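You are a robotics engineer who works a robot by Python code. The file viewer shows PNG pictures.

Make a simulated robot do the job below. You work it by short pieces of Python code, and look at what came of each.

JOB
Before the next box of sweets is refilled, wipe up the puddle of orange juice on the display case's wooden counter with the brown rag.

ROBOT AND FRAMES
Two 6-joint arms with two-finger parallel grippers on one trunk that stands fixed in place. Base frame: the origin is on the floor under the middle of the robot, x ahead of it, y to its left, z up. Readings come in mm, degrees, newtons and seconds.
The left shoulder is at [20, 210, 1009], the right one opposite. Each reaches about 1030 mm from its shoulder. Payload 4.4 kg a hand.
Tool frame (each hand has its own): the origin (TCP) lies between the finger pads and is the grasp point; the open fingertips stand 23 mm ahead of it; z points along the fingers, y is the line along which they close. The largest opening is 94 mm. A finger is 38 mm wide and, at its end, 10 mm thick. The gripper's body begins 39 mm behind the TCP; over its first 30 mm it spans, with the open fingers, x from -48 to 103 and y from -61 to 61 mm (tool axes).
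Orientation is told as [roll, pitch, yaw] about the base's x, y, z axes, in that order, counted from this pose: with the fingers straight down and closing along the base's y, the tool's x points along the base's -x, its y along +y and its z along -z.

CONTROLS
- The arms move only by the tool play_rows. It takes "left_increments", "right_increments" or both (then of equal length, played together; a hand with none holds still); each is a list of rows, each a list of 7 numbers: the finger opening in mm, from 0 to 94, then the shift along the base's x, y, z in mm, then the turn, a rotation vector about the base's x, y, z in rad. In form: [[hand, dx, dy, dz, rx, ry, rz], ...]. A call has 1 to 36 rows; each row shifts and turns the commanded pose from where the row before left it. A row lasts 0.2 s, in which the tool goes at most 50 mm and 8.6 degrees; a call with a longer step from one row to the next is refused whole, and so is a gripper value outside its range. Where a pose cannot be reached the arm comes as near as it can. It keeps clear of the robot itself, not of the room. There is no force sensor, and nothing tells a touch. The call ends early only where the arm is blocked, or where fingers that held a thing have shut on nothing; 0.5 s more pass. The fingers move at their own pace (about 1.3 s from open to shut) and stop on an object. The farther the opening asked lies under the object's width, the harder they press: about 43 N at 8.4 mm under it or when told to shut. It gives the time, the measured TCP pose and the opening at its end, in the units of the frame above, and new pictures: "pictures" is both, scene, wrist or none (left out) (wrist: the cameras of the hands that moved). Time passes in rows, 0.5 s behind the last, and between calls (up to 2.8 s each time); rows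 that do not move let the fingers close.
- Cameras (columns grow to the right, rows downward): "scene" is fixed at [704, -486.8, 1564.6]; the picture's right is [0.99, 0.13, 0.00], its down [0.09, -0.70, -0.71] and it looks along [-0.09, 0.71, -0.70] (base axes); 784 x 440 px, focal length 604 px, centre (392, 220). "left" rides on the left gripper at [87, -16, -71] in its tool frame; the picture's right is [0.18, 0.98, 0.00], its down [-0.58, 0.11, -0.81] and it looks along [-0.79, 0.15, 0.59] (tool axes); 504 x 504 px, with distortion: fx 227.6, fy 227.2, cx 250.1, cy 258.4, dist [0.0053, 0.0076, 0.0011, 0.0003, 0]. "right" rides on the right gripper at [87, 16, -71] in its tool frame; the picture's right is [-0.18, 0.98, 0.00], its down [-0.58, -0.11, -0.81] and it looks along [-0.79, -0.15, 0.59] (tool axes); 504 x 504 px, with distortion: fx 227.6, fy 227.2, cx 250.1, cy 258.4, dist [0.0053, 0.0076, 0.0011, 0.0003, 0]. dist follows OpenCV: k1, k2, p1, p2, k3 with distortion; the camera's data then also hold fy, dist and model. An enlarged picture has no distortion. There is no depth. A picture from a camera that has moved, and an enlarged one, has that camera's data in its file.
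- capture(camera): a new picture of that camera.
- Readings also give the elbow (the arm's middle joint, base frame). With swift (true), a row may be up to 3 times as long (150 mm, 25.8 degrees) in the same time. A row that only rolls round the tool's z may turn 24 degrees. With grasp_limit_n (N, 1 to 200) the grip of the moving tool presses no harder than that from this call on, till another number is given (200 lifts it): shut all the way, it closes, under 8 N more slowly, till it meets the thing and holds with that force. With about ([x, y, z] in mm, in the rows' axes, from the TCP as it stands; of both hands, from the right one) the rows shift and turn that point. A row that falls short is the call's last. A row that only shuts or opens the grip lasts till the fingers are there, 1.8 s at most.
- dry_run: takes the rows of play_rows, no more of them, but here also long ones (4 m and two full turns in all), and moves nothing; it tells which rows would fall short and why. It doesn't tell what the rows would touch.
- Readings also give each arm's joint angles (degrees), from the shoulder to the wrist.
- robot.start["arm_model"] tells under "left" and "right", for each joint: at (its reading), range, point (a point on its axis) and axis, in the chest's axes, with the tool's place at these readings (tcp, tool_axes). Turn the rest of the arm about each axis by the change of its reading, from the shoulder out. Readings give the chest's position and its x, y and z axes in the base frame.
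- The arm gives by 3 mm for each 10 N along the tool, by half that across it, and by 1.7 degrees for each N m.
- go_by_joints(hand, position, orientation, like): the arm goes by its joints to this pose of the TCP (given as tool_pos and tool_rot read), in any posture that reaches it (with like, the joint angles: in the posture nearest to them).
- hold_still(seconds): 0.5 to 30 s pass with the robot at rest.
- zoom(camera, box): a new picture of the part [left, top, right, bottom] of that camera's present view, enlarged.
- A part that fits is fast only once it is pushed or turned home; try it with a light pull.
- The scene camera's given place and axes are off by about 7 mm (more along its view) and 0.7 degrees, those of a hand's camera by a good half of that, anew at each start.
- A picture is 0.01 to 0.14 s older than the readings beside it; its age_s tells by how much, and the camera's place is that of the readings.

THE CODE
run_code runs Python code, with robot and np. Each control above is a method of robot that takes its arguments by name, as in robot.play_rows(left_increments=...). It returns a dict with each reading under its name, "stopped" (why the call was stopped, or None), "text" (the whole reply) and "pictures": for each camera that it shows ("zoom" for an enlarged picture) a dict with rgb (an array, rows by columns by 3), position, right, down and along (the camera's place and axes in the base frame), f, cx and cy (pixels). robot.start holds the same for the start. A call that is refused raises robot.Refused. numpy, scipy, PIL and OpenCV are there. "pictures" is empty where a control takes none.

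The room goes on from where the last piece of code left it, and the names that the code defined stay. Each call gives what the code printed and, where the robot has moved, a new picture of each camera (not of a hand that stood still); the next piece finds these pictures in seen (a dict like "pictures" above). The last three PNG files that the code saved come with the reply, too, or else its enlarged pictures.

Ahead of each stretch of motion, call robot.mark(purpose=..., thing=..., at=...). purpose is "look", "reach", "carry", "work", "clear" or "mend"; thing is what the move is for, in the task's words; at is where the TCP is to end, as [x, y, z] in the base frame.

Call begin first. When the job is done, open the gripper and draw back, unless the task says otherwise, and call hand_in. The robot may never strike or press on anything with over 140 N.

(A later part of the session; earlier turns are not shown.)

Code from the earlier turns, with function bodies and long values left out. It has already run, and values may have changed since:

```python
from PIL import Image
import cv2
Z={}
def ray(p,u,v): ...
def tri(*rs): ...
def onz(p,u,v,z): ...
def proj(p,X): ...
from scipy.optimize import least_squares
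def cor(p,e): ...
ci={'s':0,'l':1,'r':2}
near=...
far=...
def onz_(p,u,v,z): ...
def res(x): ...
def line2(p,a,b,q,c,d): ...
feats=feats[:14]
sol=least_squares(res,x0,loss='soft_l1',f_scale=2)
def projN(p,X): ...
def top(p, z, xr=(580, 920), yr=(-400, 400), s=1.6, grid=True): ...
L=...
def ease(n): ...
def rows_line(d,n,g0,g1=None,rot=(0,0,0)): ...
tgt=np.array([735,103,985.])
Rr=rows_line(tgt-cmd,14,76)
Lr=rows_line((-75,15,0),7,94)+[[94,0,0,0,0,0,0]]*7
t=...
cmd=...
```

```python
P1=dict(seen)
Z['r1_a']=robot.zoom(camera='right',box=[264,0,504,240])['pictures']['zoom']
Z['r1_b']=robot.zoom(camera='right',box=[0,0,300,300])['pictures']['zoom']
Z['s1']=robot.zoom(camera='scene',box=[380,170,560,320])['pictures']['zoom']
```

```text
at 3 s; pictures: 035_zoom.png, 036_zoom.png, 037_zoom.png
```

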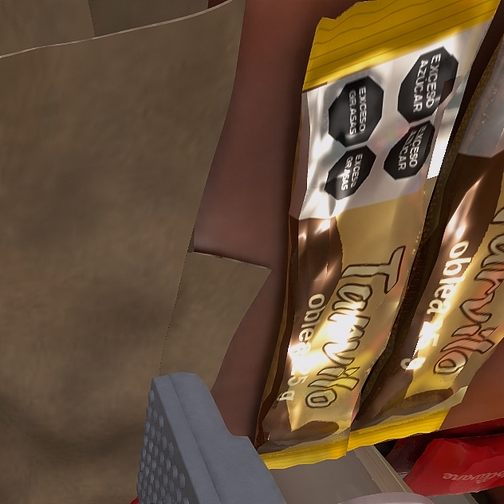

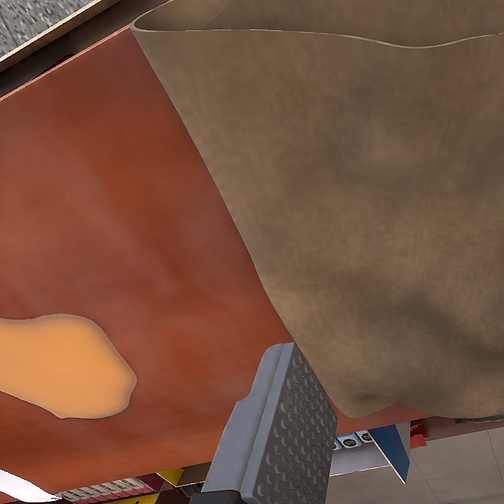

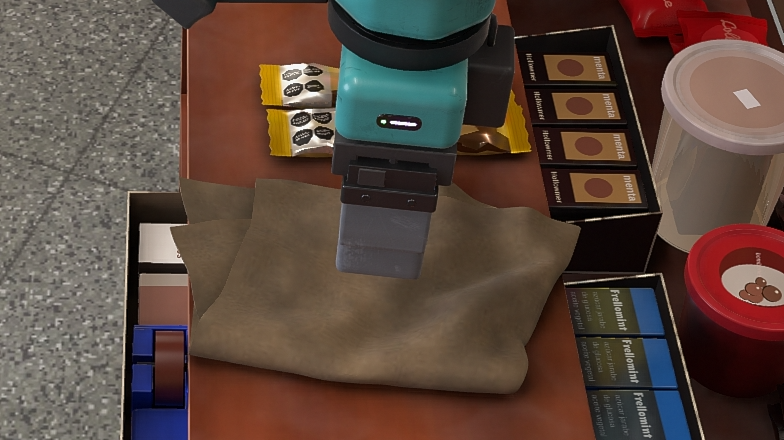

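```python
feats[3].append(('r1_a',271,268));feats[5].append(('r1_a',322,18));feats[9].append(('r1_b',62,419));feats[2].append(('r1_a',246,-4))
feats.append([('s_rag',350,190),('l_rag',308,262),('r1_a',193,252)]);feats.pop()
near.append(('r1_b',0,101));near.append(('r1_b',128,30));far.append(('r1_b',60,490));far.append(('r1_b',205,459))
def res2(x):
    E=x[:18].reshape(3,6)
    return np.r_[res(x),(proj(cor(Z['s1'],E[0]),[734.8,103-38-10,984.7-23])-[378,274])/4]
sol=least_squares(res2,sol.x,loss='soft_l1',f_scale=2)
print(sol.cost,sol.x[:18].reshape(3,6),sol.x[18:22],sol.x[19]*100,sep='\n');print(sol.x[22:].reshape(-1,3))
cov=np.linalg.inv(sol.jac.T@sol.jac);print(np.sqrt(np.diag(cov))[18:22]);print(sol.fun.round(1))
E=sol.x[:18].reshape(3,6);C={k:cor(Z[k],E[ci[k[0]]]) for k in Z};zc=sol.x[18]
Image.fromarray(np.vstack([top(cor(P1[k],E[ci[k[0]]]),zc,yr=(-250,300),s=2,xr=(620,870)) for k in('scene','left','right')])).save('top.png')
```

```text
20.65959691791089
[[ 2.63 -3.81  4.03  0.38 -0.5   0.2 ]
 [-4.13  1.65 -1.83  0.07  0.11  0.  ]
 [ 0.19 -2.78 -1.4   0.03  0.36  0.29]]
[900.6   -0.13 657.69 846.21]
-12.867361655509585
[[ 631.43  165.52  900.01]
 [ 631.38  128.04  903.27]
 [ 672.23  171.87  899.67]
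 [ 731.34  193.23  901.19]
 [ 839.38  155.86  905.11]
 [ 677.48  186.15  905.67]
 [ 815.74  208.29  906.27]
 [ 664.96  256.46  905.32]
 [ 804.18  273.88  904.93]
 [ 794.72 -137.66  901.14]
 [ 953.55  197.62  827.89]
 [ 710.15  -99.45  623.41]
 [ 702.9   -15.2   624.41]
 [ 947.3   311.93  867.43]]
[2.07 0.   1.42 1.72]
[ 0.7 -1.   1.   1.  -1.3  0.5 -1.7  0.7 -0.8  0.3  0.4  0.   0.1 -1.2 -0.6  0.1  1.4  1.2 -0.6  0.1  0.   0.2 -0.3  0.1  0.   0.1  0.8  0.1 -0.2 -0.   0.1
 -0.1 -0.2 -0.2  0.3 -0.4 -0.1  0.2 -0.4  0.3  0.1  0.4 -0.2 -1.3  0.5 -0.8 -0.2  0.2  1.  -0.7 -0.3 -1.1  0.1 -0.  -0.  -0.  -0.2  0.2  0.1  0.2  0.9  0.5
  0.8  0.2 -0.4 -1.1 -0.2 -1.3  0.1  0.2  0.6 -0.4  0.3 -0.8 -0.   0.9 -0.6  1.5  0.  -1.7 -0.1  0.2  0.1  0.2 -0.9  0.2  0.1  0.3  0.2 -0.2  0.2 -0.1  0.1
  1.4  0.1  0.3 -0.4 -1.2 -0.4  0.9  0.5 -1.3  0.5 -0.1 -0.2 -0.7  1.1]
at 3 s; pictures: top.png
```

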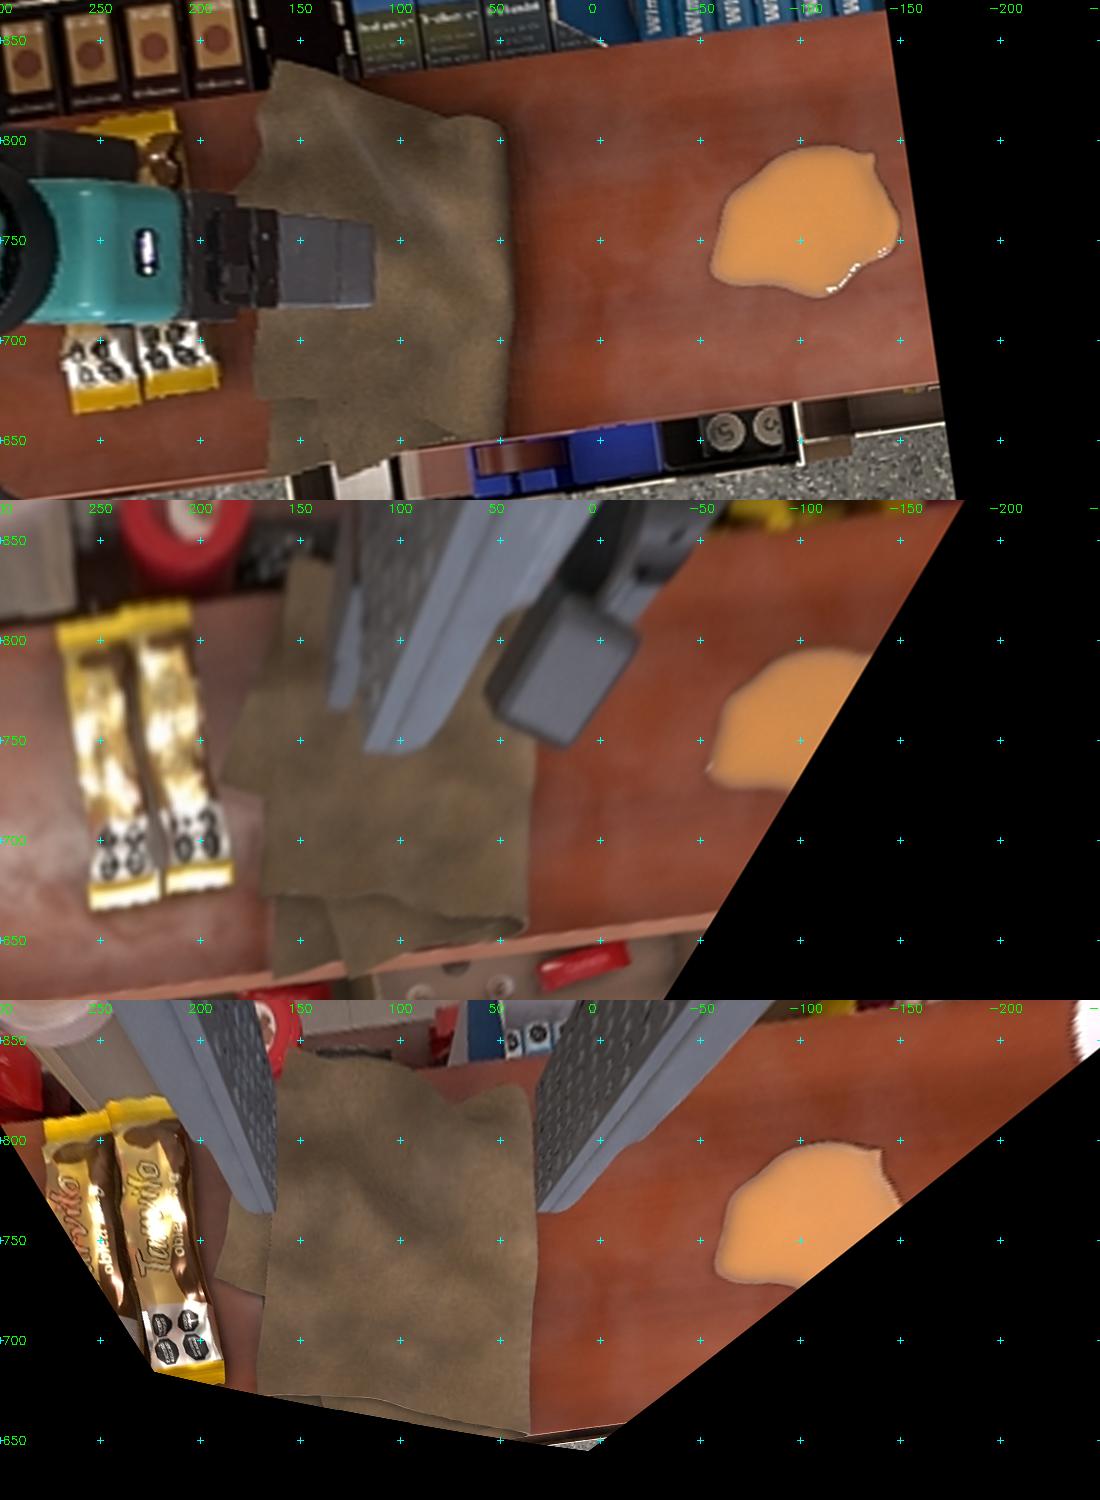

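```python
def go(tgt,n,g,rot=(0,0,0),extra=[],**kw):
    global cmd
    tgt=np.array(tgt,float)
    r=robot.play_rows(right_increments=rows_line(tgt-cmd,n,g,rot=rot)+extra,**kw);cmd=tgt.copy()
    print('cmd',cmd,'pos',r['right_tool_pos'],r['right_tool_rot'],'grip',r['right_grip_width'],'stopped',r['stopped'],'t',r['t'])
    return r
r=go([735,103,925],5,76)
```

```text
cmd [735. 103. 925.] pos [734.7, 102.8, 927.1] [0.1, 0.0, 0.0] grip 75.9 stopped None t 4.5
at 5 s; pictures: scene, right
```

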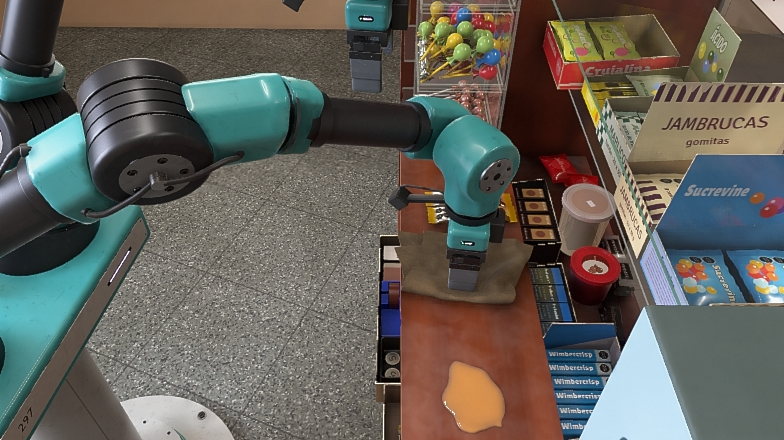

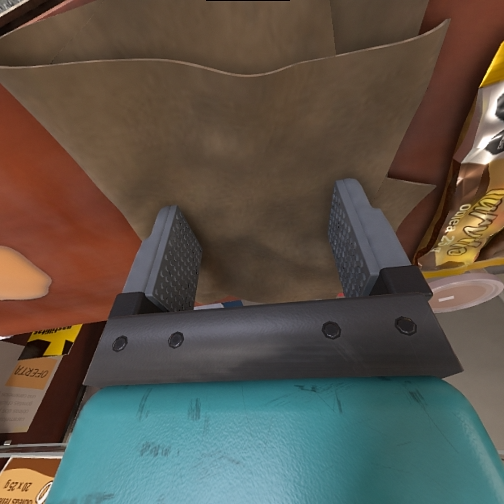

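```python
r=robot.play_rows(right_increments=[[0,0,0,0,0,0,0]])
print(r['right_tool_pos'],r['right_tool_rot'],r['right_grip_width'],r['stopped'],r['t'])
robot.zoom(camera='scene',box=[380,190,560,330]);robot.zoom(camera='left',box=[0,60,260,260])
```

```text
[734.8, 103.4, 928.4] [0.2, -0.1, 0.1] 7.3 None 6.5
at 7 s; pictures: scene, right, 041_zoom.png, 042_zoom.png
```

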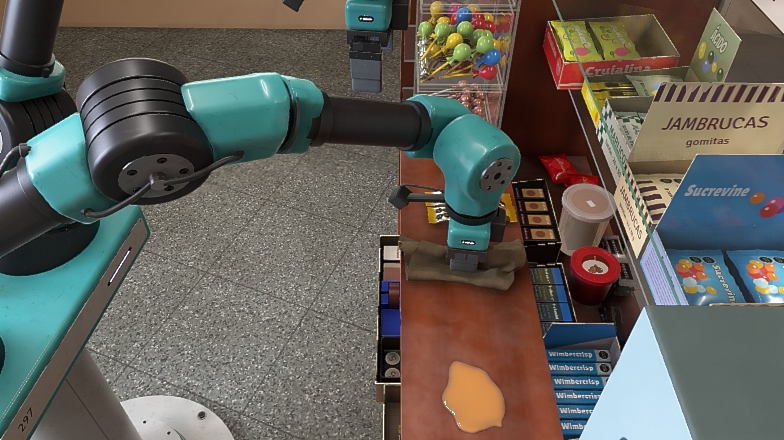

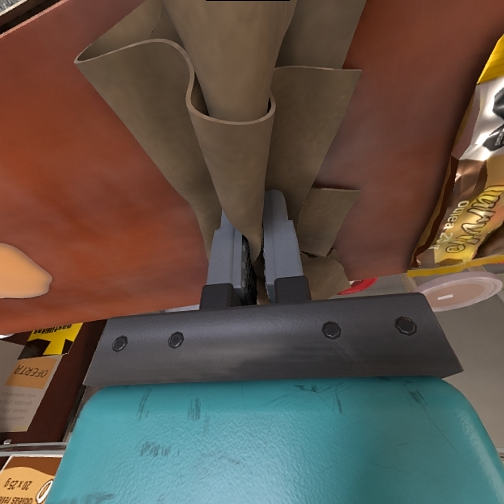

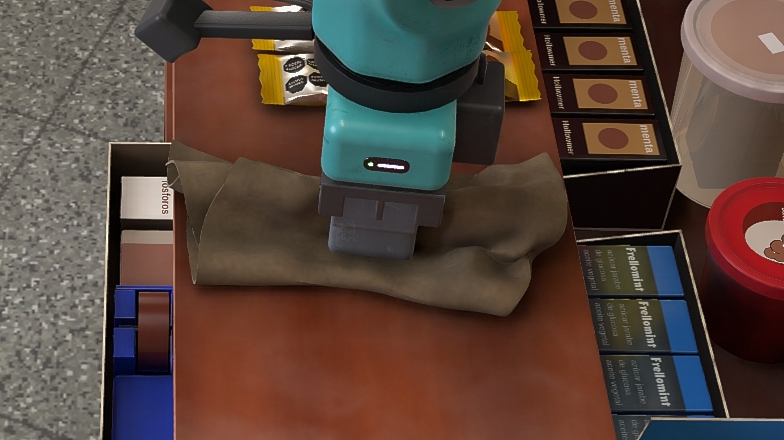

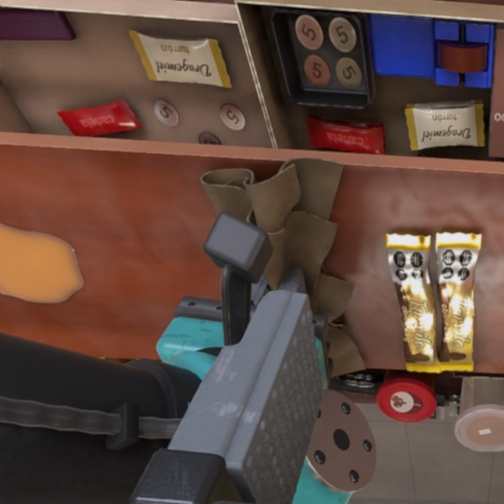

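```python
def path(pts,g,**kw):
    global cmd
    rows=[];c=cmd.copy()
    for p in pts:
        p=np.array(p,float);rows.append([float(g),*map(float,p-c),0,0,0]);c=p
    r=robot.play_rows(right_increments=rows,**kw);cmd=c
    print('cmd',cmd,'pos',r['right_tool_pos'],r['right_tool_rot'],'grip',r['right_grip_width'],'stopped',r['stopped'],'t',r['t'])
    return r
def arc(a,b,h,n):
    a=np.array(a,float);b=np.array(b,float);s=ease(n);t=np.arange(n+1)/n
    return [a+(b-a)*s[i]+[0,0,h*np.sin(np.pi*t[i])] for i in range(1,n+1)]
robot.mark(purpose='carry',thing='brown rag',at=[752,-20,927])
r=path(arc(cmd,[752,-20,926],24,8),0)
robot.mark(purpose='work',thing='puddle of orange juice',at=[763,-165,927])
a=cmd.copy();b=np.array([759,-105,926.])
r=path([a+(b-a)*(i+1)/9 for i in range(9)],0)
robot.zoom(camera='scene',box=[380,280,580,440]);robot.zoom(camera='left',box=[0,80,160,240])
```

```text
cmd [752. -20. 926.] pos [753.3, -18.9, 930.5] [0.2, 0.0, 0.1] grip 6.9 stopped None t 8.5
cmd [ 759. -105.  926.] pos [760.2, -102.8, 930.2] [0.5, 0.0, 0.1] grip 7.0 stopped None t 10.6
at 11 s; pictures: scene, right, 046_zoom.png, 047_zoom.png
```

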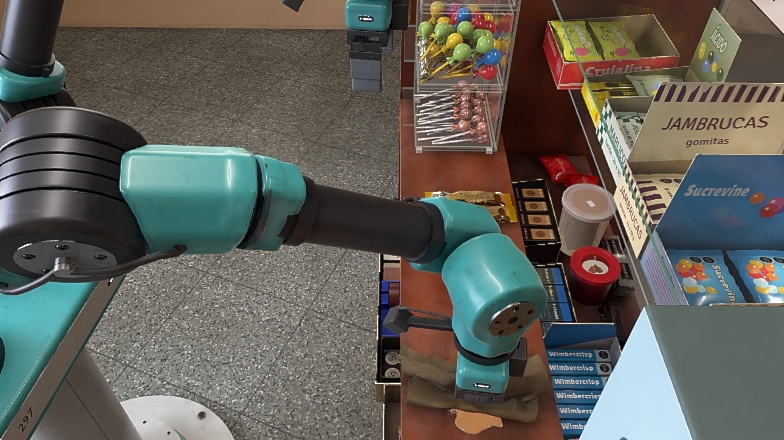

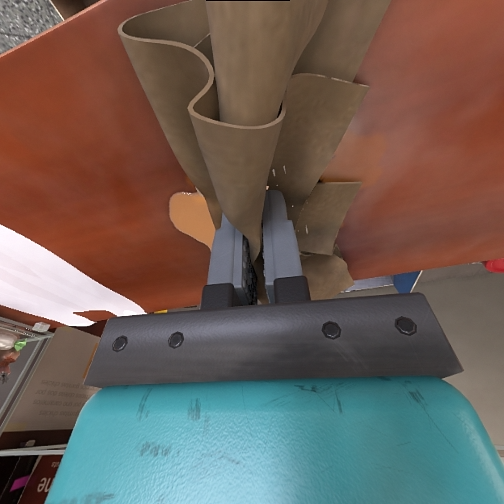

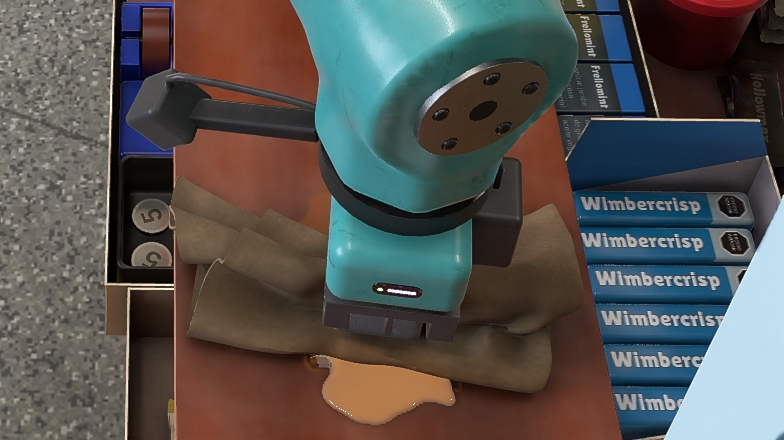

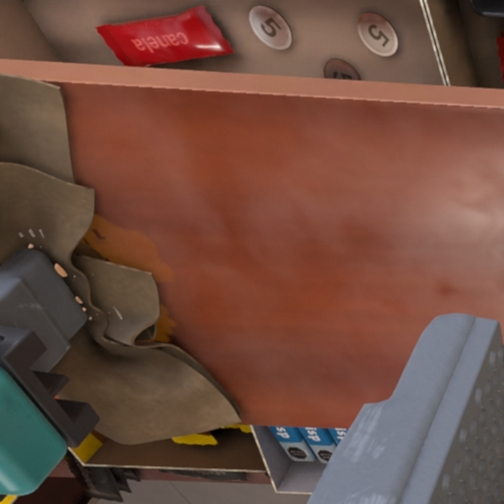

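```python
a=cmd.copy();b=np.array([765,-168,926.])
r=path([a+(b-a)*(i+1)/8 for i in range(8)],0)
q1=robot.zoom(camera='scene',box=[380,280,580,440]);q2=robot.zoom(camera='left',box=[0,100,120,220]);q3=robot.zoom(camera='right',box=[280,90,504,314])
```

```text
cmd [ 765. -168.  926.] pos [765.8, -167.0, 930.2] [0.5, 0.0, 0.1] grip 7.0 stopped None t 12.8
at 13 s; pictures: scene, right, 050_zoom.png, 051_zoom.png, 052_zoom.png
```

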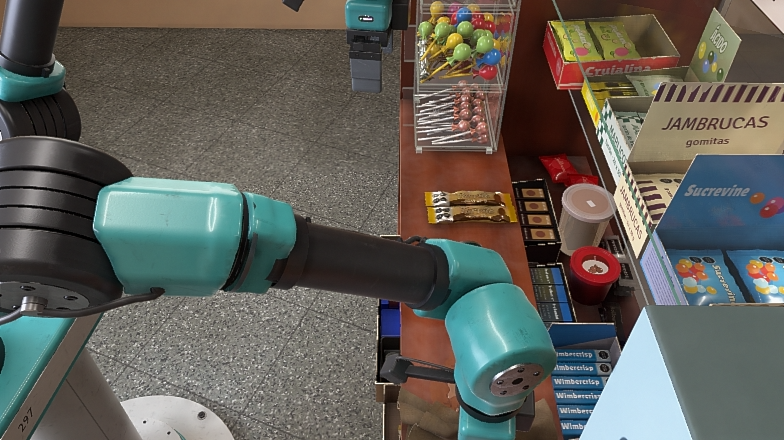

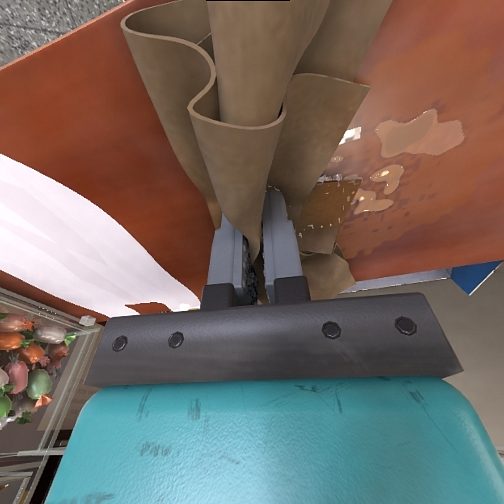

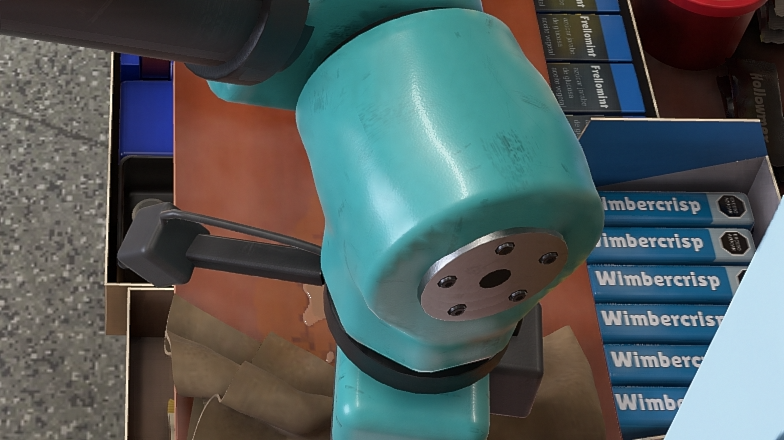

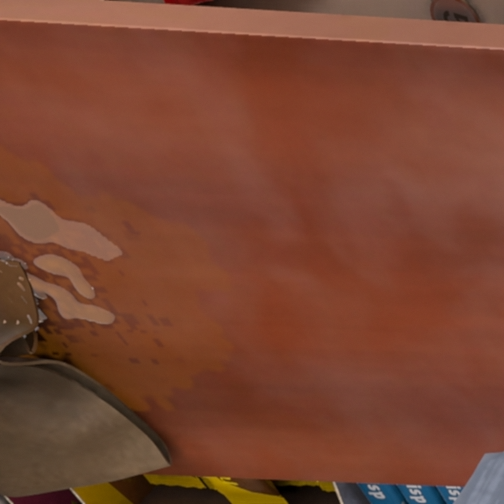

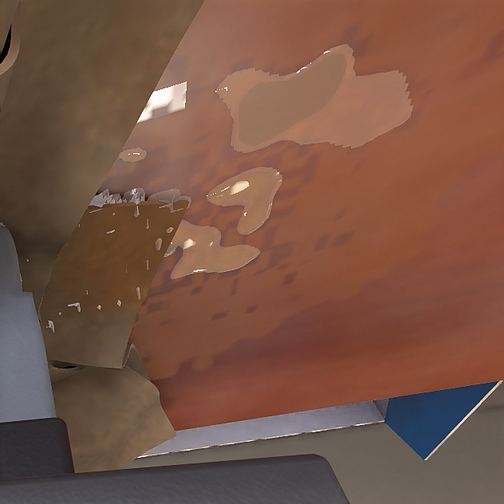

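```python
def cc(p,k):return cor(p,E[ci[k]])
zc=901
ims=[top(cc(seen['right'],'r'),zc,xr=(660,870),yr=(-260,20),s=3),top(cc(q2['pictures']['zoom'],'l'),zc,xr=(660,870),yr=(-260,20),s=3)]
Image.fromarray(np.vstack(ims)).save('top.png')
q=robot.zoom(camera='right',box=[60,0,400,340]);Image.fromarray(q['pictures']['zoom']['rgb']).resize((1008,1008),Image.LANCZOS).save('z.png')
```

```text
at 13 s; pictures: top.png, z.png
```

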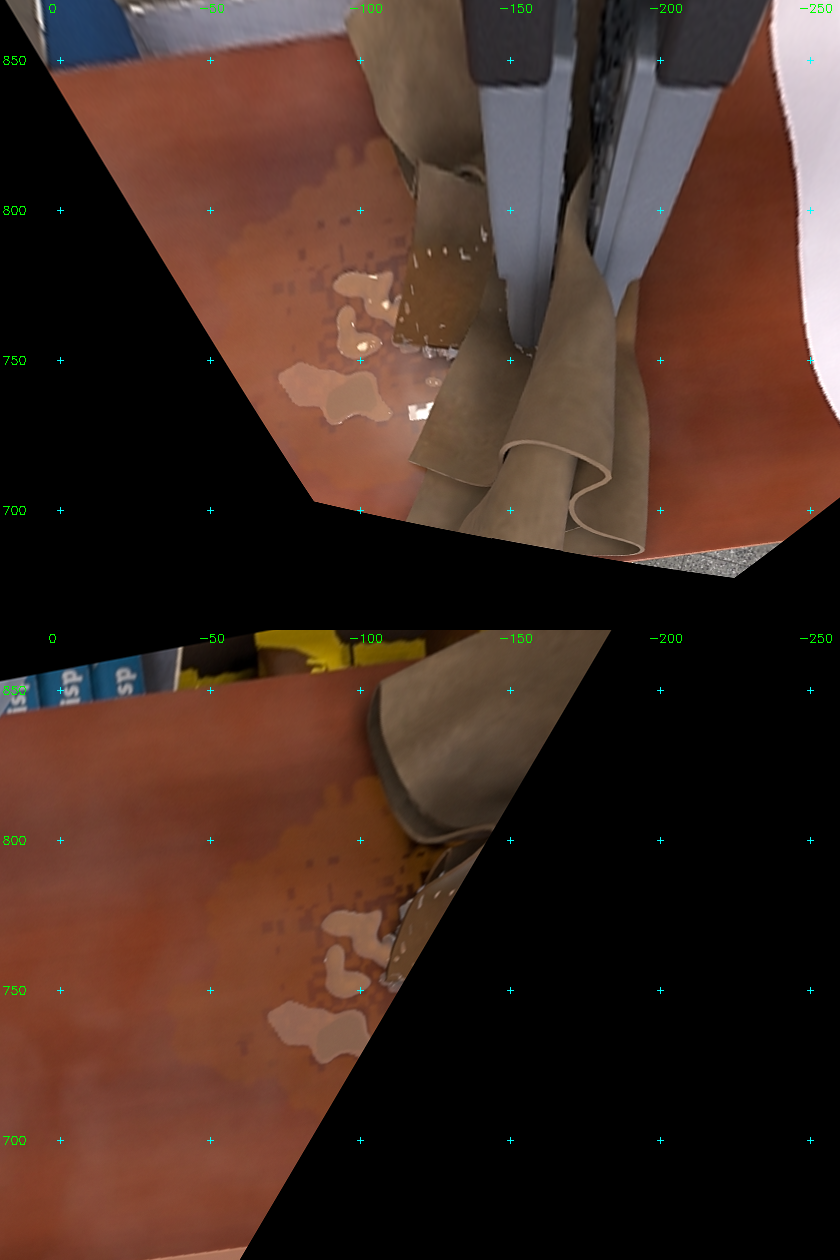

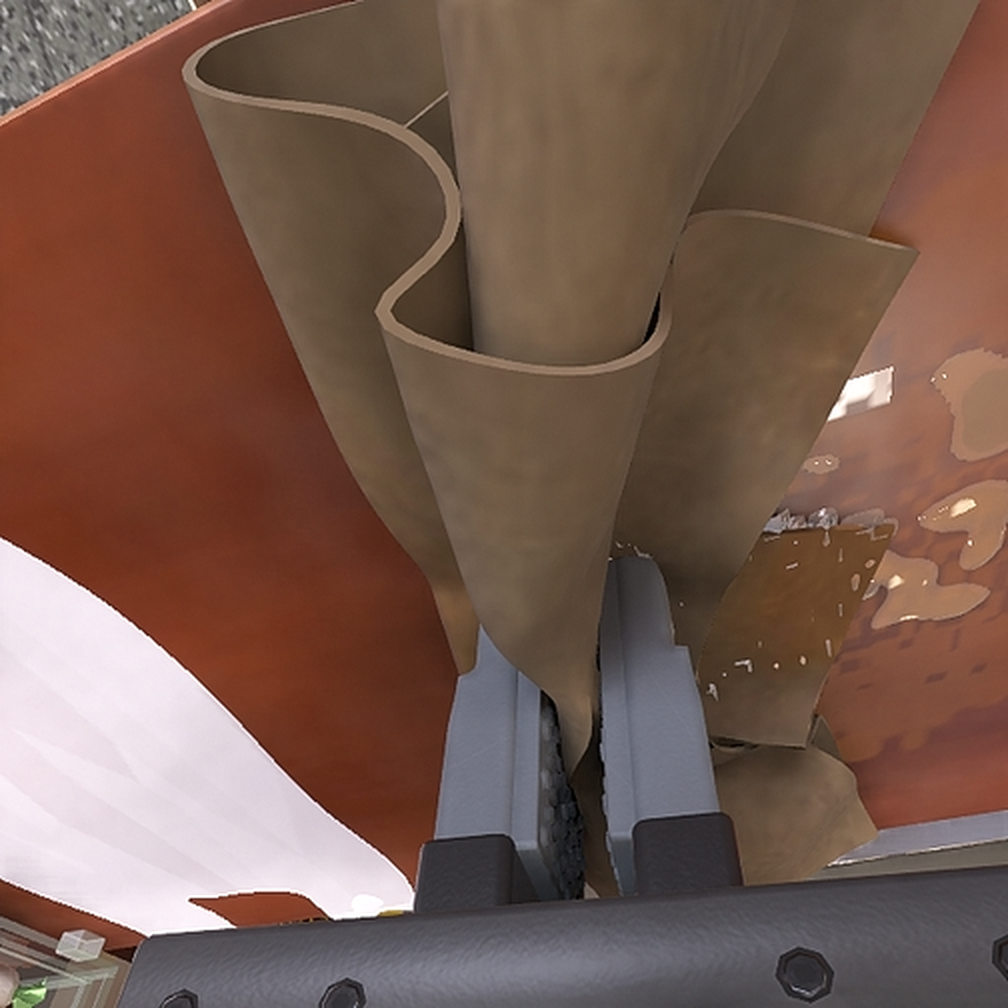

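```python
from scipy.interpolate import CubicSpline
def spl(pts,step):
    P=np.array([cmd]+[np.array(p,float) for p in pts]);s=np.r_[0,np.cumsum(np.linalg.norm(np.diff(P,axis=0),axis=1))]
    f=CubicSpline(s,P,bc_type='natural');n=int(np.ceil(s[-1]/step))
    return list(f(np.linspace(0,s[-1],n+1))[1:])
robot.mark(purpose='work',thing='puddle of orange juice',at=[736,-22,930])
pts=spl([(748,-158,926),(740,-135,926),(738,-90,926),(736,-22,926)],8)
print(len(pts))
r=path(pts,0)
q1=robot.zoom(camera='scene',box=[390,300,580,440]);q3=robot.zoom(camera='right',box=[0,100,230,330])
ims=[top(cc(seen['right'],'r'),zc,xr=(660,870),yr=(-260,20),s=3)]
```

```text
20
cmd [736. -22. 926.] pos [737.4, -24.7, 929.1] [-0.2, -0.1, 0.0] grip 6.9 stopped None t 17.3
at 17 s; pictures: scene, right, 056_zoom.png, 057_zoom.png
```

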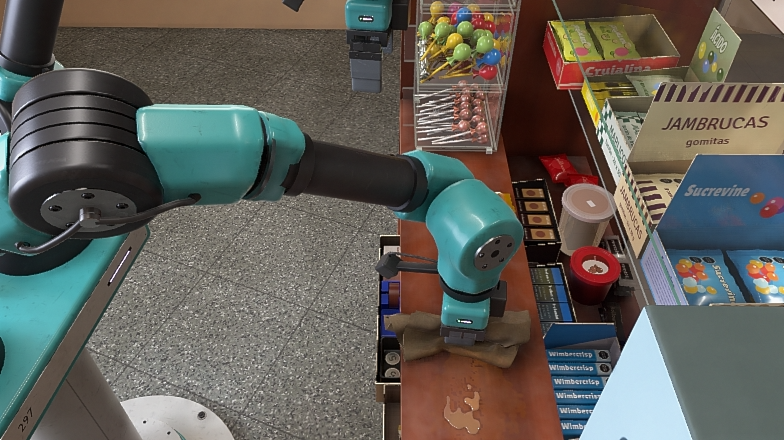

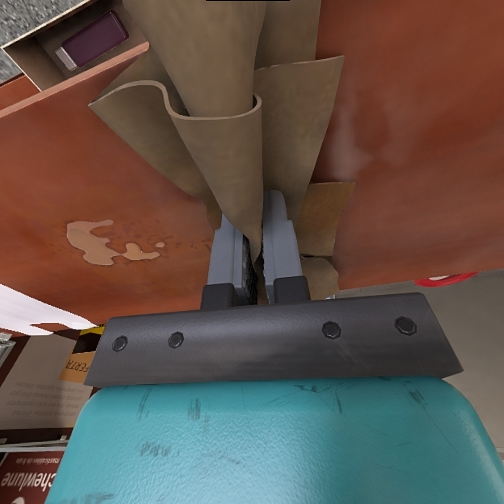

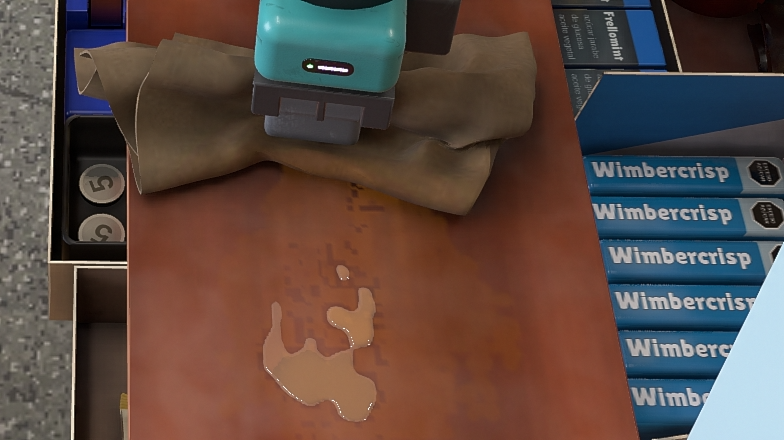

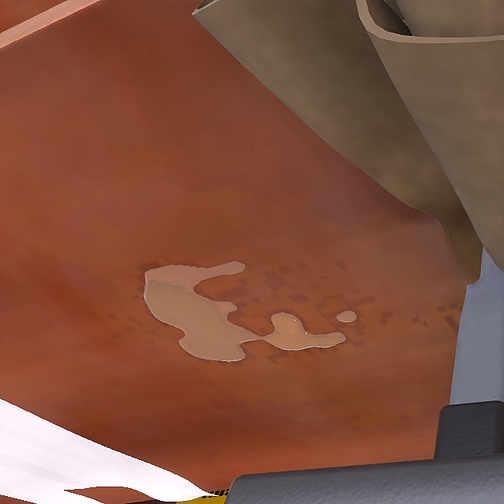

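```python
print([onz(cc(q1['pictures']['zoom'],'s'),u,v,901) for u,v in[(263,350),(375,400),(355,422),(343,265),(275,302)]])
robot.mark(purpose='work',thing='puddle of orange juice',at=[788,-172,930])
pts=spl([(762,-38,926),(780,-70,926),(786,-120,926),(788,-172,926)],7)
print(len(pts))
r=path(pts,0)
q3=robot.zoom(camera='right',box=[280,40,504,264])
Image.fromarray(top(cc(seen['right'],'r'),zc,xr=(660,870),yr=(-260,20),s=3)).save('top.png')
Image.fromarray(q3['pictures']['zoom']['rgb']).save('z.png')
Image.fromarray(robot.zoom(camera='scene',box=[390,300,580,440])['pictures']['zoom']['rgb']).save('z2.png')
```

```text
[array([ 725.7, -127.6,  901. ]), array([ 768.6, -141.8,  901. ]), array([ 761.6, -151.5,  901. ]), array([754.2, -86.9, 901. ]), array([ 728.8, -106.8,  901. ])]
25
cmd [ 788. -172.  926.] pos [789.1, -171.2, 930.6] [0.3, 0.0, 0.0] grip 6.9 stopped None t 22.6
at 23 s; pictures: scene, right, top.png, z.png, z2.png
```

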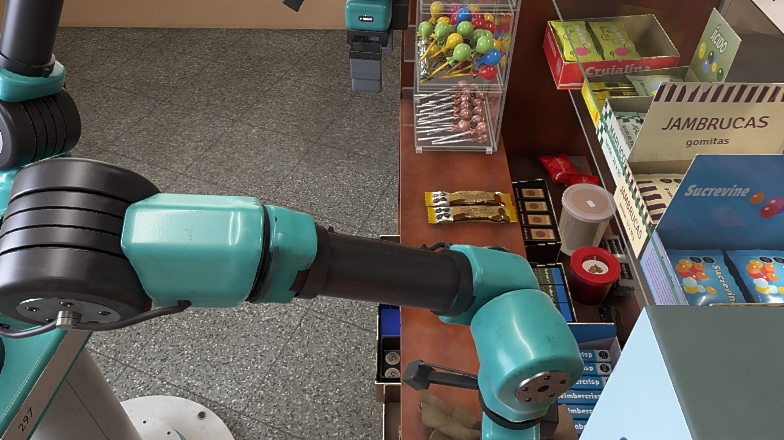

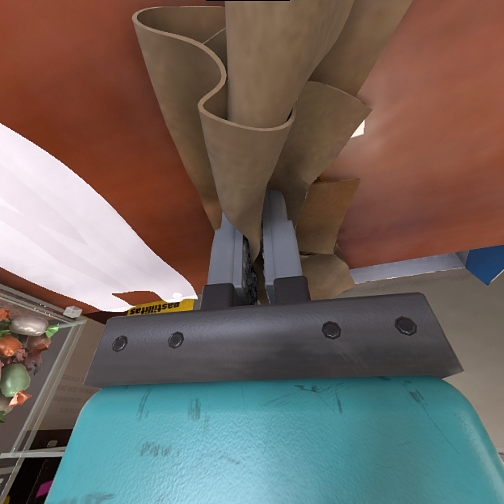

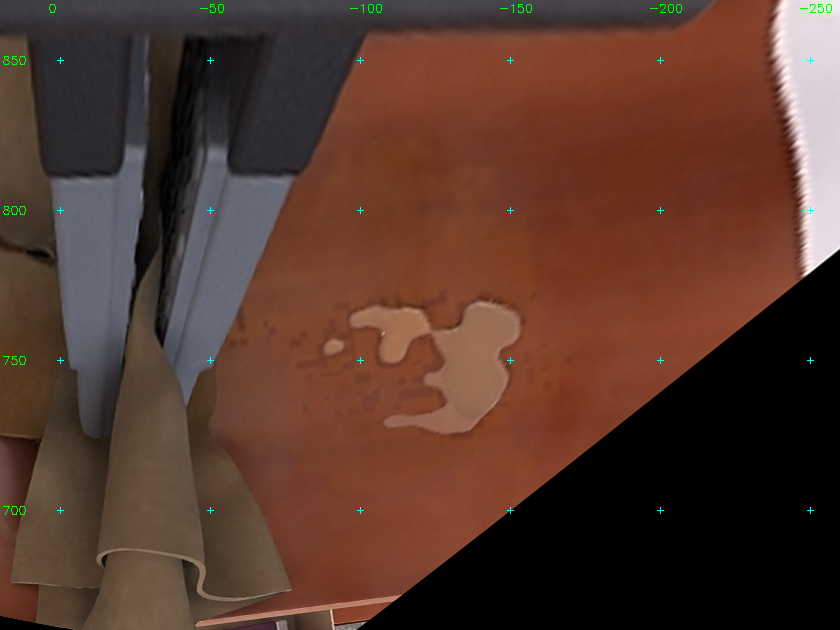

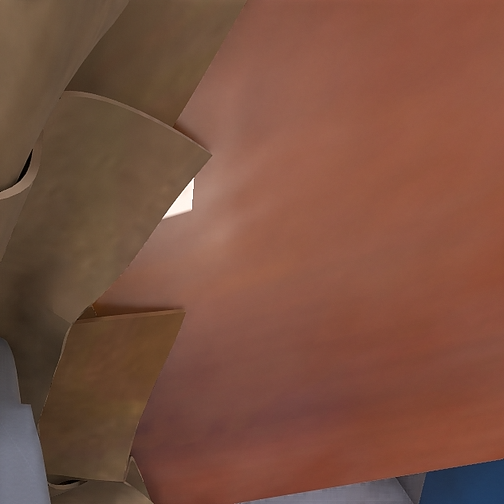

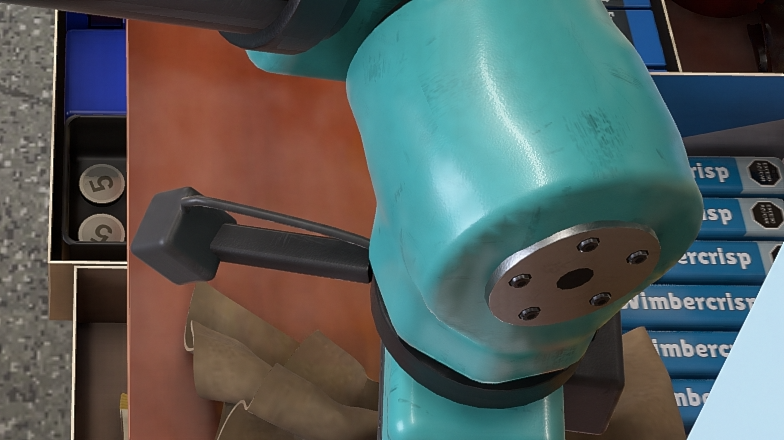

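```python
print(onz(cc(seen['right'],'r'),361,128,901))
robot.mark(purpose='work',thing='puddle of orange juice',at=[762,-18,930])
c0=cmd.copy()
p1=spl([(790,-150,926),(790,-125,926),(788,-100,926)],5.5)
cmd=p1[-1].copy();p2=spl([(780,-60,926),(762,-18,926)],10);cmd=c0
r=path(p1+p2,0)
q1=robot.zoom(camera='scene',box=[390,300,580,440]);q3=robot.zoom(camera='right',box=[0,80,230,310])
Image.fromarray(q1['pictures']['zoom']['rgb']).save('z.png');Image.fromarray(q3['pictures']['zoom']['rgb']).save('z2.png')
Image.fromarray(top(cc(robot.capture(camera='right')['pictures']['right'],'r'),zc,xr=(660,870),yr=(-260,20),s=3)).save('top.png')
```

```text
[ 753.1 -119.6  901. ]
cmd [762. -18. 926.] pos [762.9, -20.2, 928.7] [-0.2, -0.1, 0.2] grip 6.9 stopped None t 27.6
at 28 s; pictures: scene, right, z.png, z2.png, top.png
```

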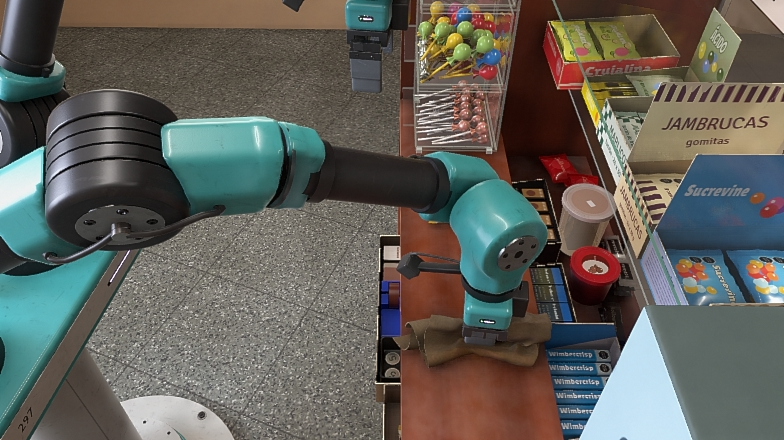

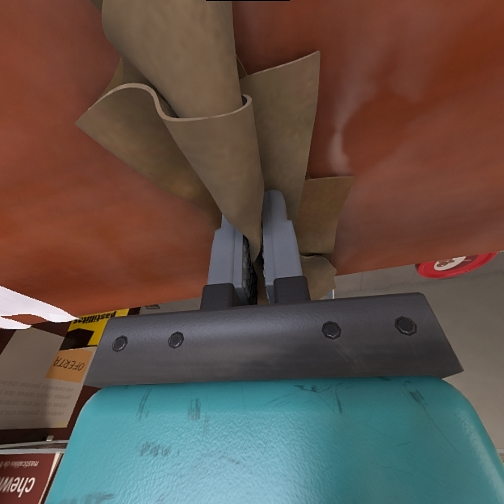

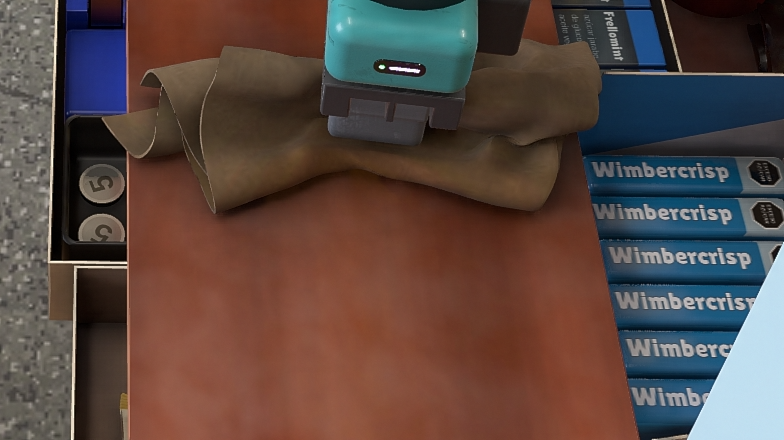

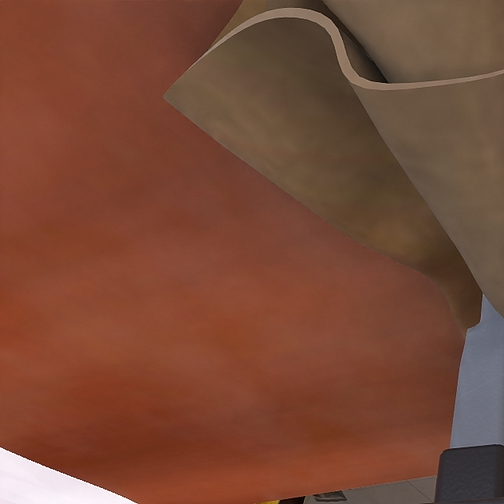

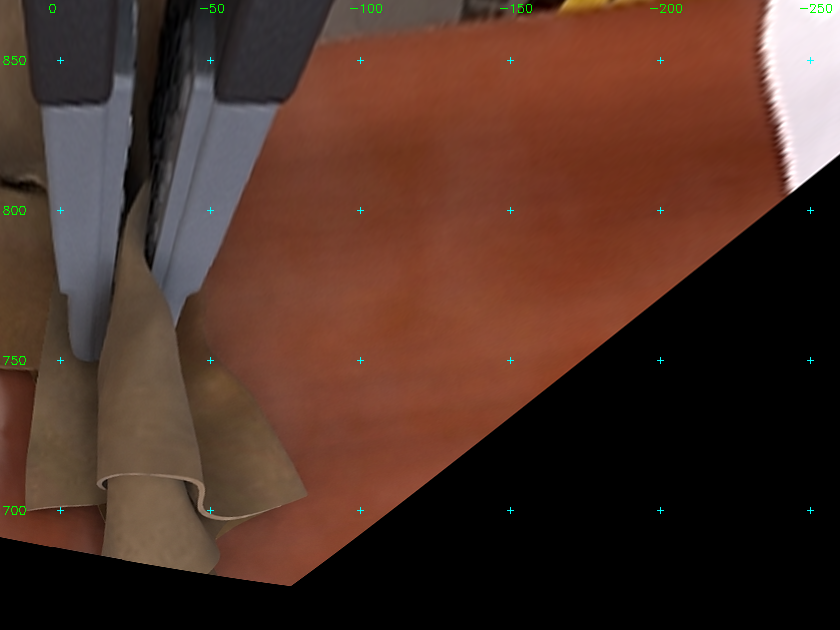

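```python
def diff(a,b,k=8):
    d=cv2.GaussianBlur(a.astype('f4')-b.astype('f4'),(0,0),1.5);return np.clip(128+k*d,0,255).astype('u1')
Image.fromarray(diff(q1['pictures']['zoom']['rgb'],Z['s_pud']['rgb'])).save('d.png')
l=robot.capture(camera='left')['pictures']['left']
Image.fromarray(np.hstack([l['rgb'][60:260,:260],diff(l['rgb'],P1['left']['rgb'],5)[60:260,:260]])).resize((1560,600),Image.LANCZOS).save('d2.png')
```

```text
at 28 s; pictures: d.png, d2.png
```

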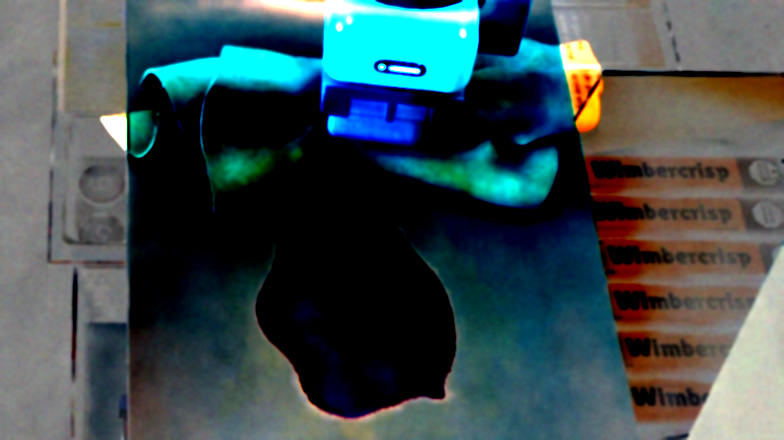

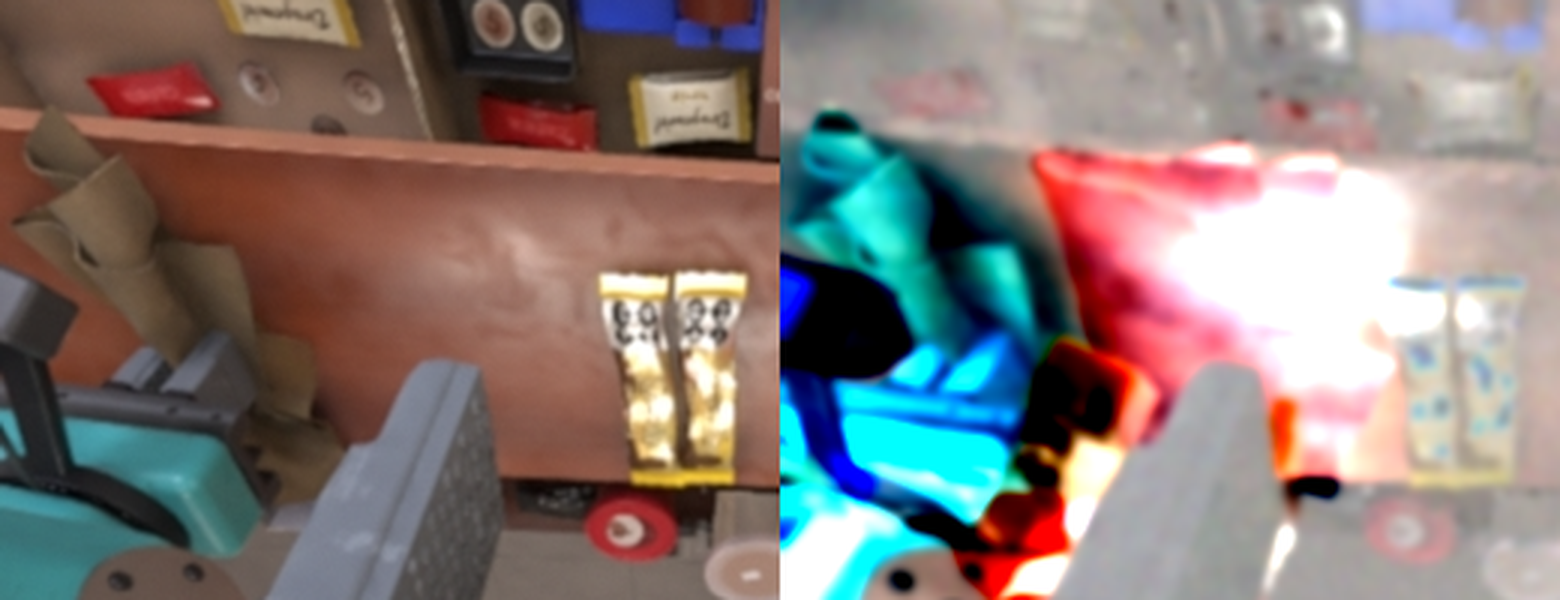

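```python
robot.mark(purpose='carry',thing='brown rag',at=[744,98,930])
r=path(arc(cmd,[744,98,930],26,8),0)
q1=robot.zoom(camera='scene',box=[390,280,580,440]);q3=robot.zoom(camera='right',box=[0,60,260,320]);q2=robot.zoom(camera='left',box=[0,90,140,230])
```

```text
cmd [744.  98. 930.] pos [745.4, 97.1, 933.4] [-0.2, 0.0, 0.1] grip 7.0 stopped None t 29.6
at 30 s; pictures: scene, right, 070_zoom.png, 071_zoom.png, 072_zoom.png
```

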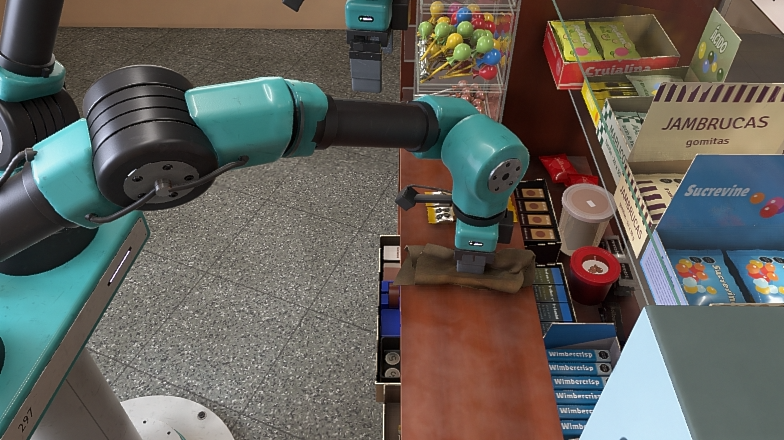

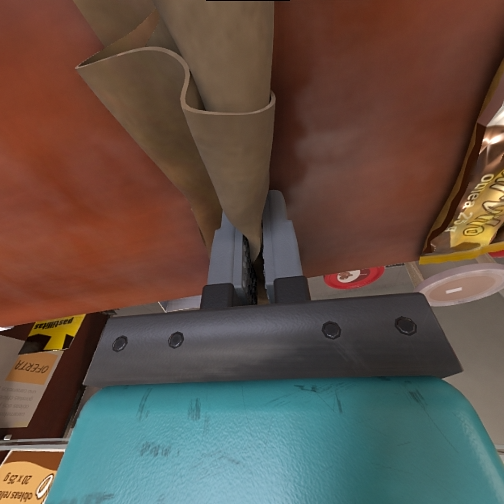

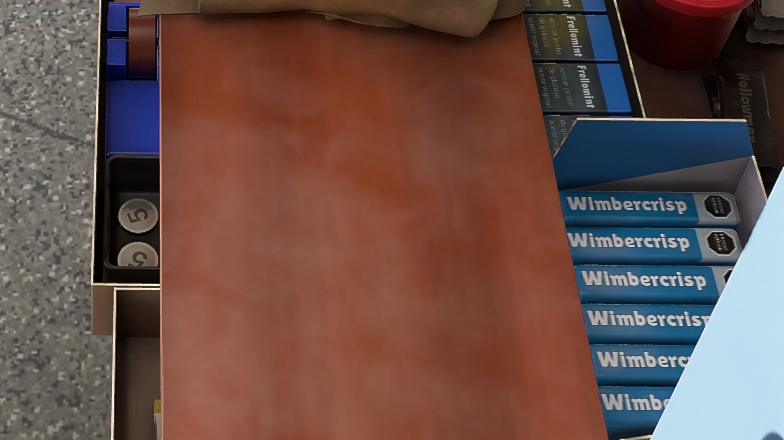

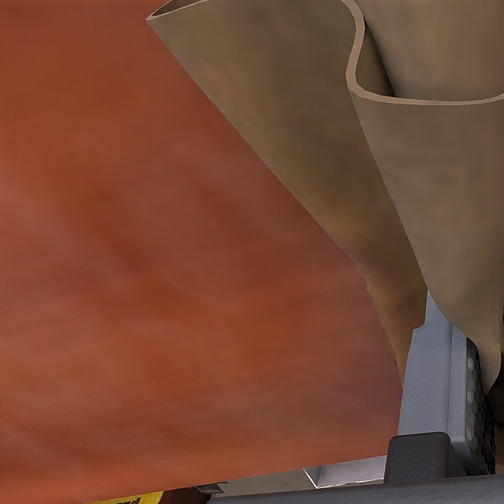

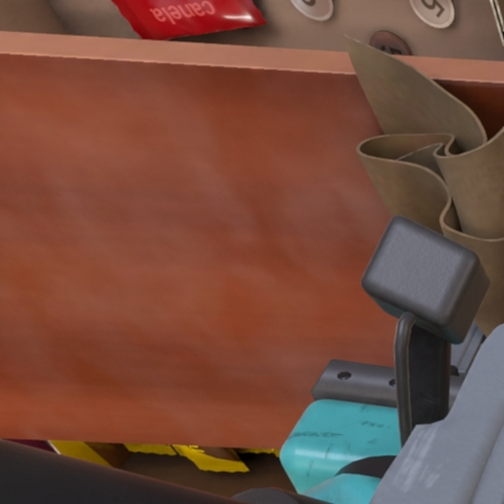

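```python
robot.mark(purpose='clear',thing='brown rag',at=[680,50,1050])
pts=[(744,98,930),(744,98,938),(744,98,957),(742,97,982),(733,90,1007),(716,77,1028),(697,63,1042),(685,54,1048),(680,50,1050)]
gs=[60,60,60,60,94,94,94,94,94]
rows=[];c=cmd.copy()
for p_,g in zip(pts,gs):
    p_=np.array(p_,float);rows.append([g,*map(float,p_-c),0,0,0]);c=p_
rows[0]=[60,0,0,0,0,0,0]
t=robot.dry_run(right_increments=rows)['text'];print(t)
if t.startswith('every row'):
    r=robot.play_rows(right_increments=rows);cmd=c;print(r['text'])
    q1=robot.zoom(camera='scene',box=[350,170,620,440]);q3=robot.zoom(camera='right',box=[0,0,504,320]);q2=robot.zoom(camera='left',box=[0,60,260,260])
```

```text
every row is in reach
t: 32.9
left_tool_pos: [583.5, 239.7, 1158.7]
left_tool_rot: [-0.1, 0.1, 0.0]
left_grip_width: 94.0
left_joint angles: [-15.1, 20.7, 0.0, 95.7, -20.6, 70.3, 23.3]
left_elbow: [218.7, 306.1, 1424.4]
right_tool_pos: [679.7, 49.3, 1049.6]
right_tool_rot: [-0.3, -0.1, 0.2]
right_grip_width: 94.1
right_joint angles: [-31.0, 50.4, 0.0, 73.1, -18.7, 68.3, 39.7]
right_elbow: [351.6, -113.1, 1330.1]
right joints allow a turn about the tool's z of: [130.0, -210.0]
chest position: [-0.2, 0.7, 1008.7]
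chest axes: [[1.0, 0.0, 0.0], [0.0, 1.0, 0.0], [0.0, 0.0, 1.0]]
at 33 s; pictures: scene, right, 076_zoom.png, 077_zoom.png, 078_zoom.png
```

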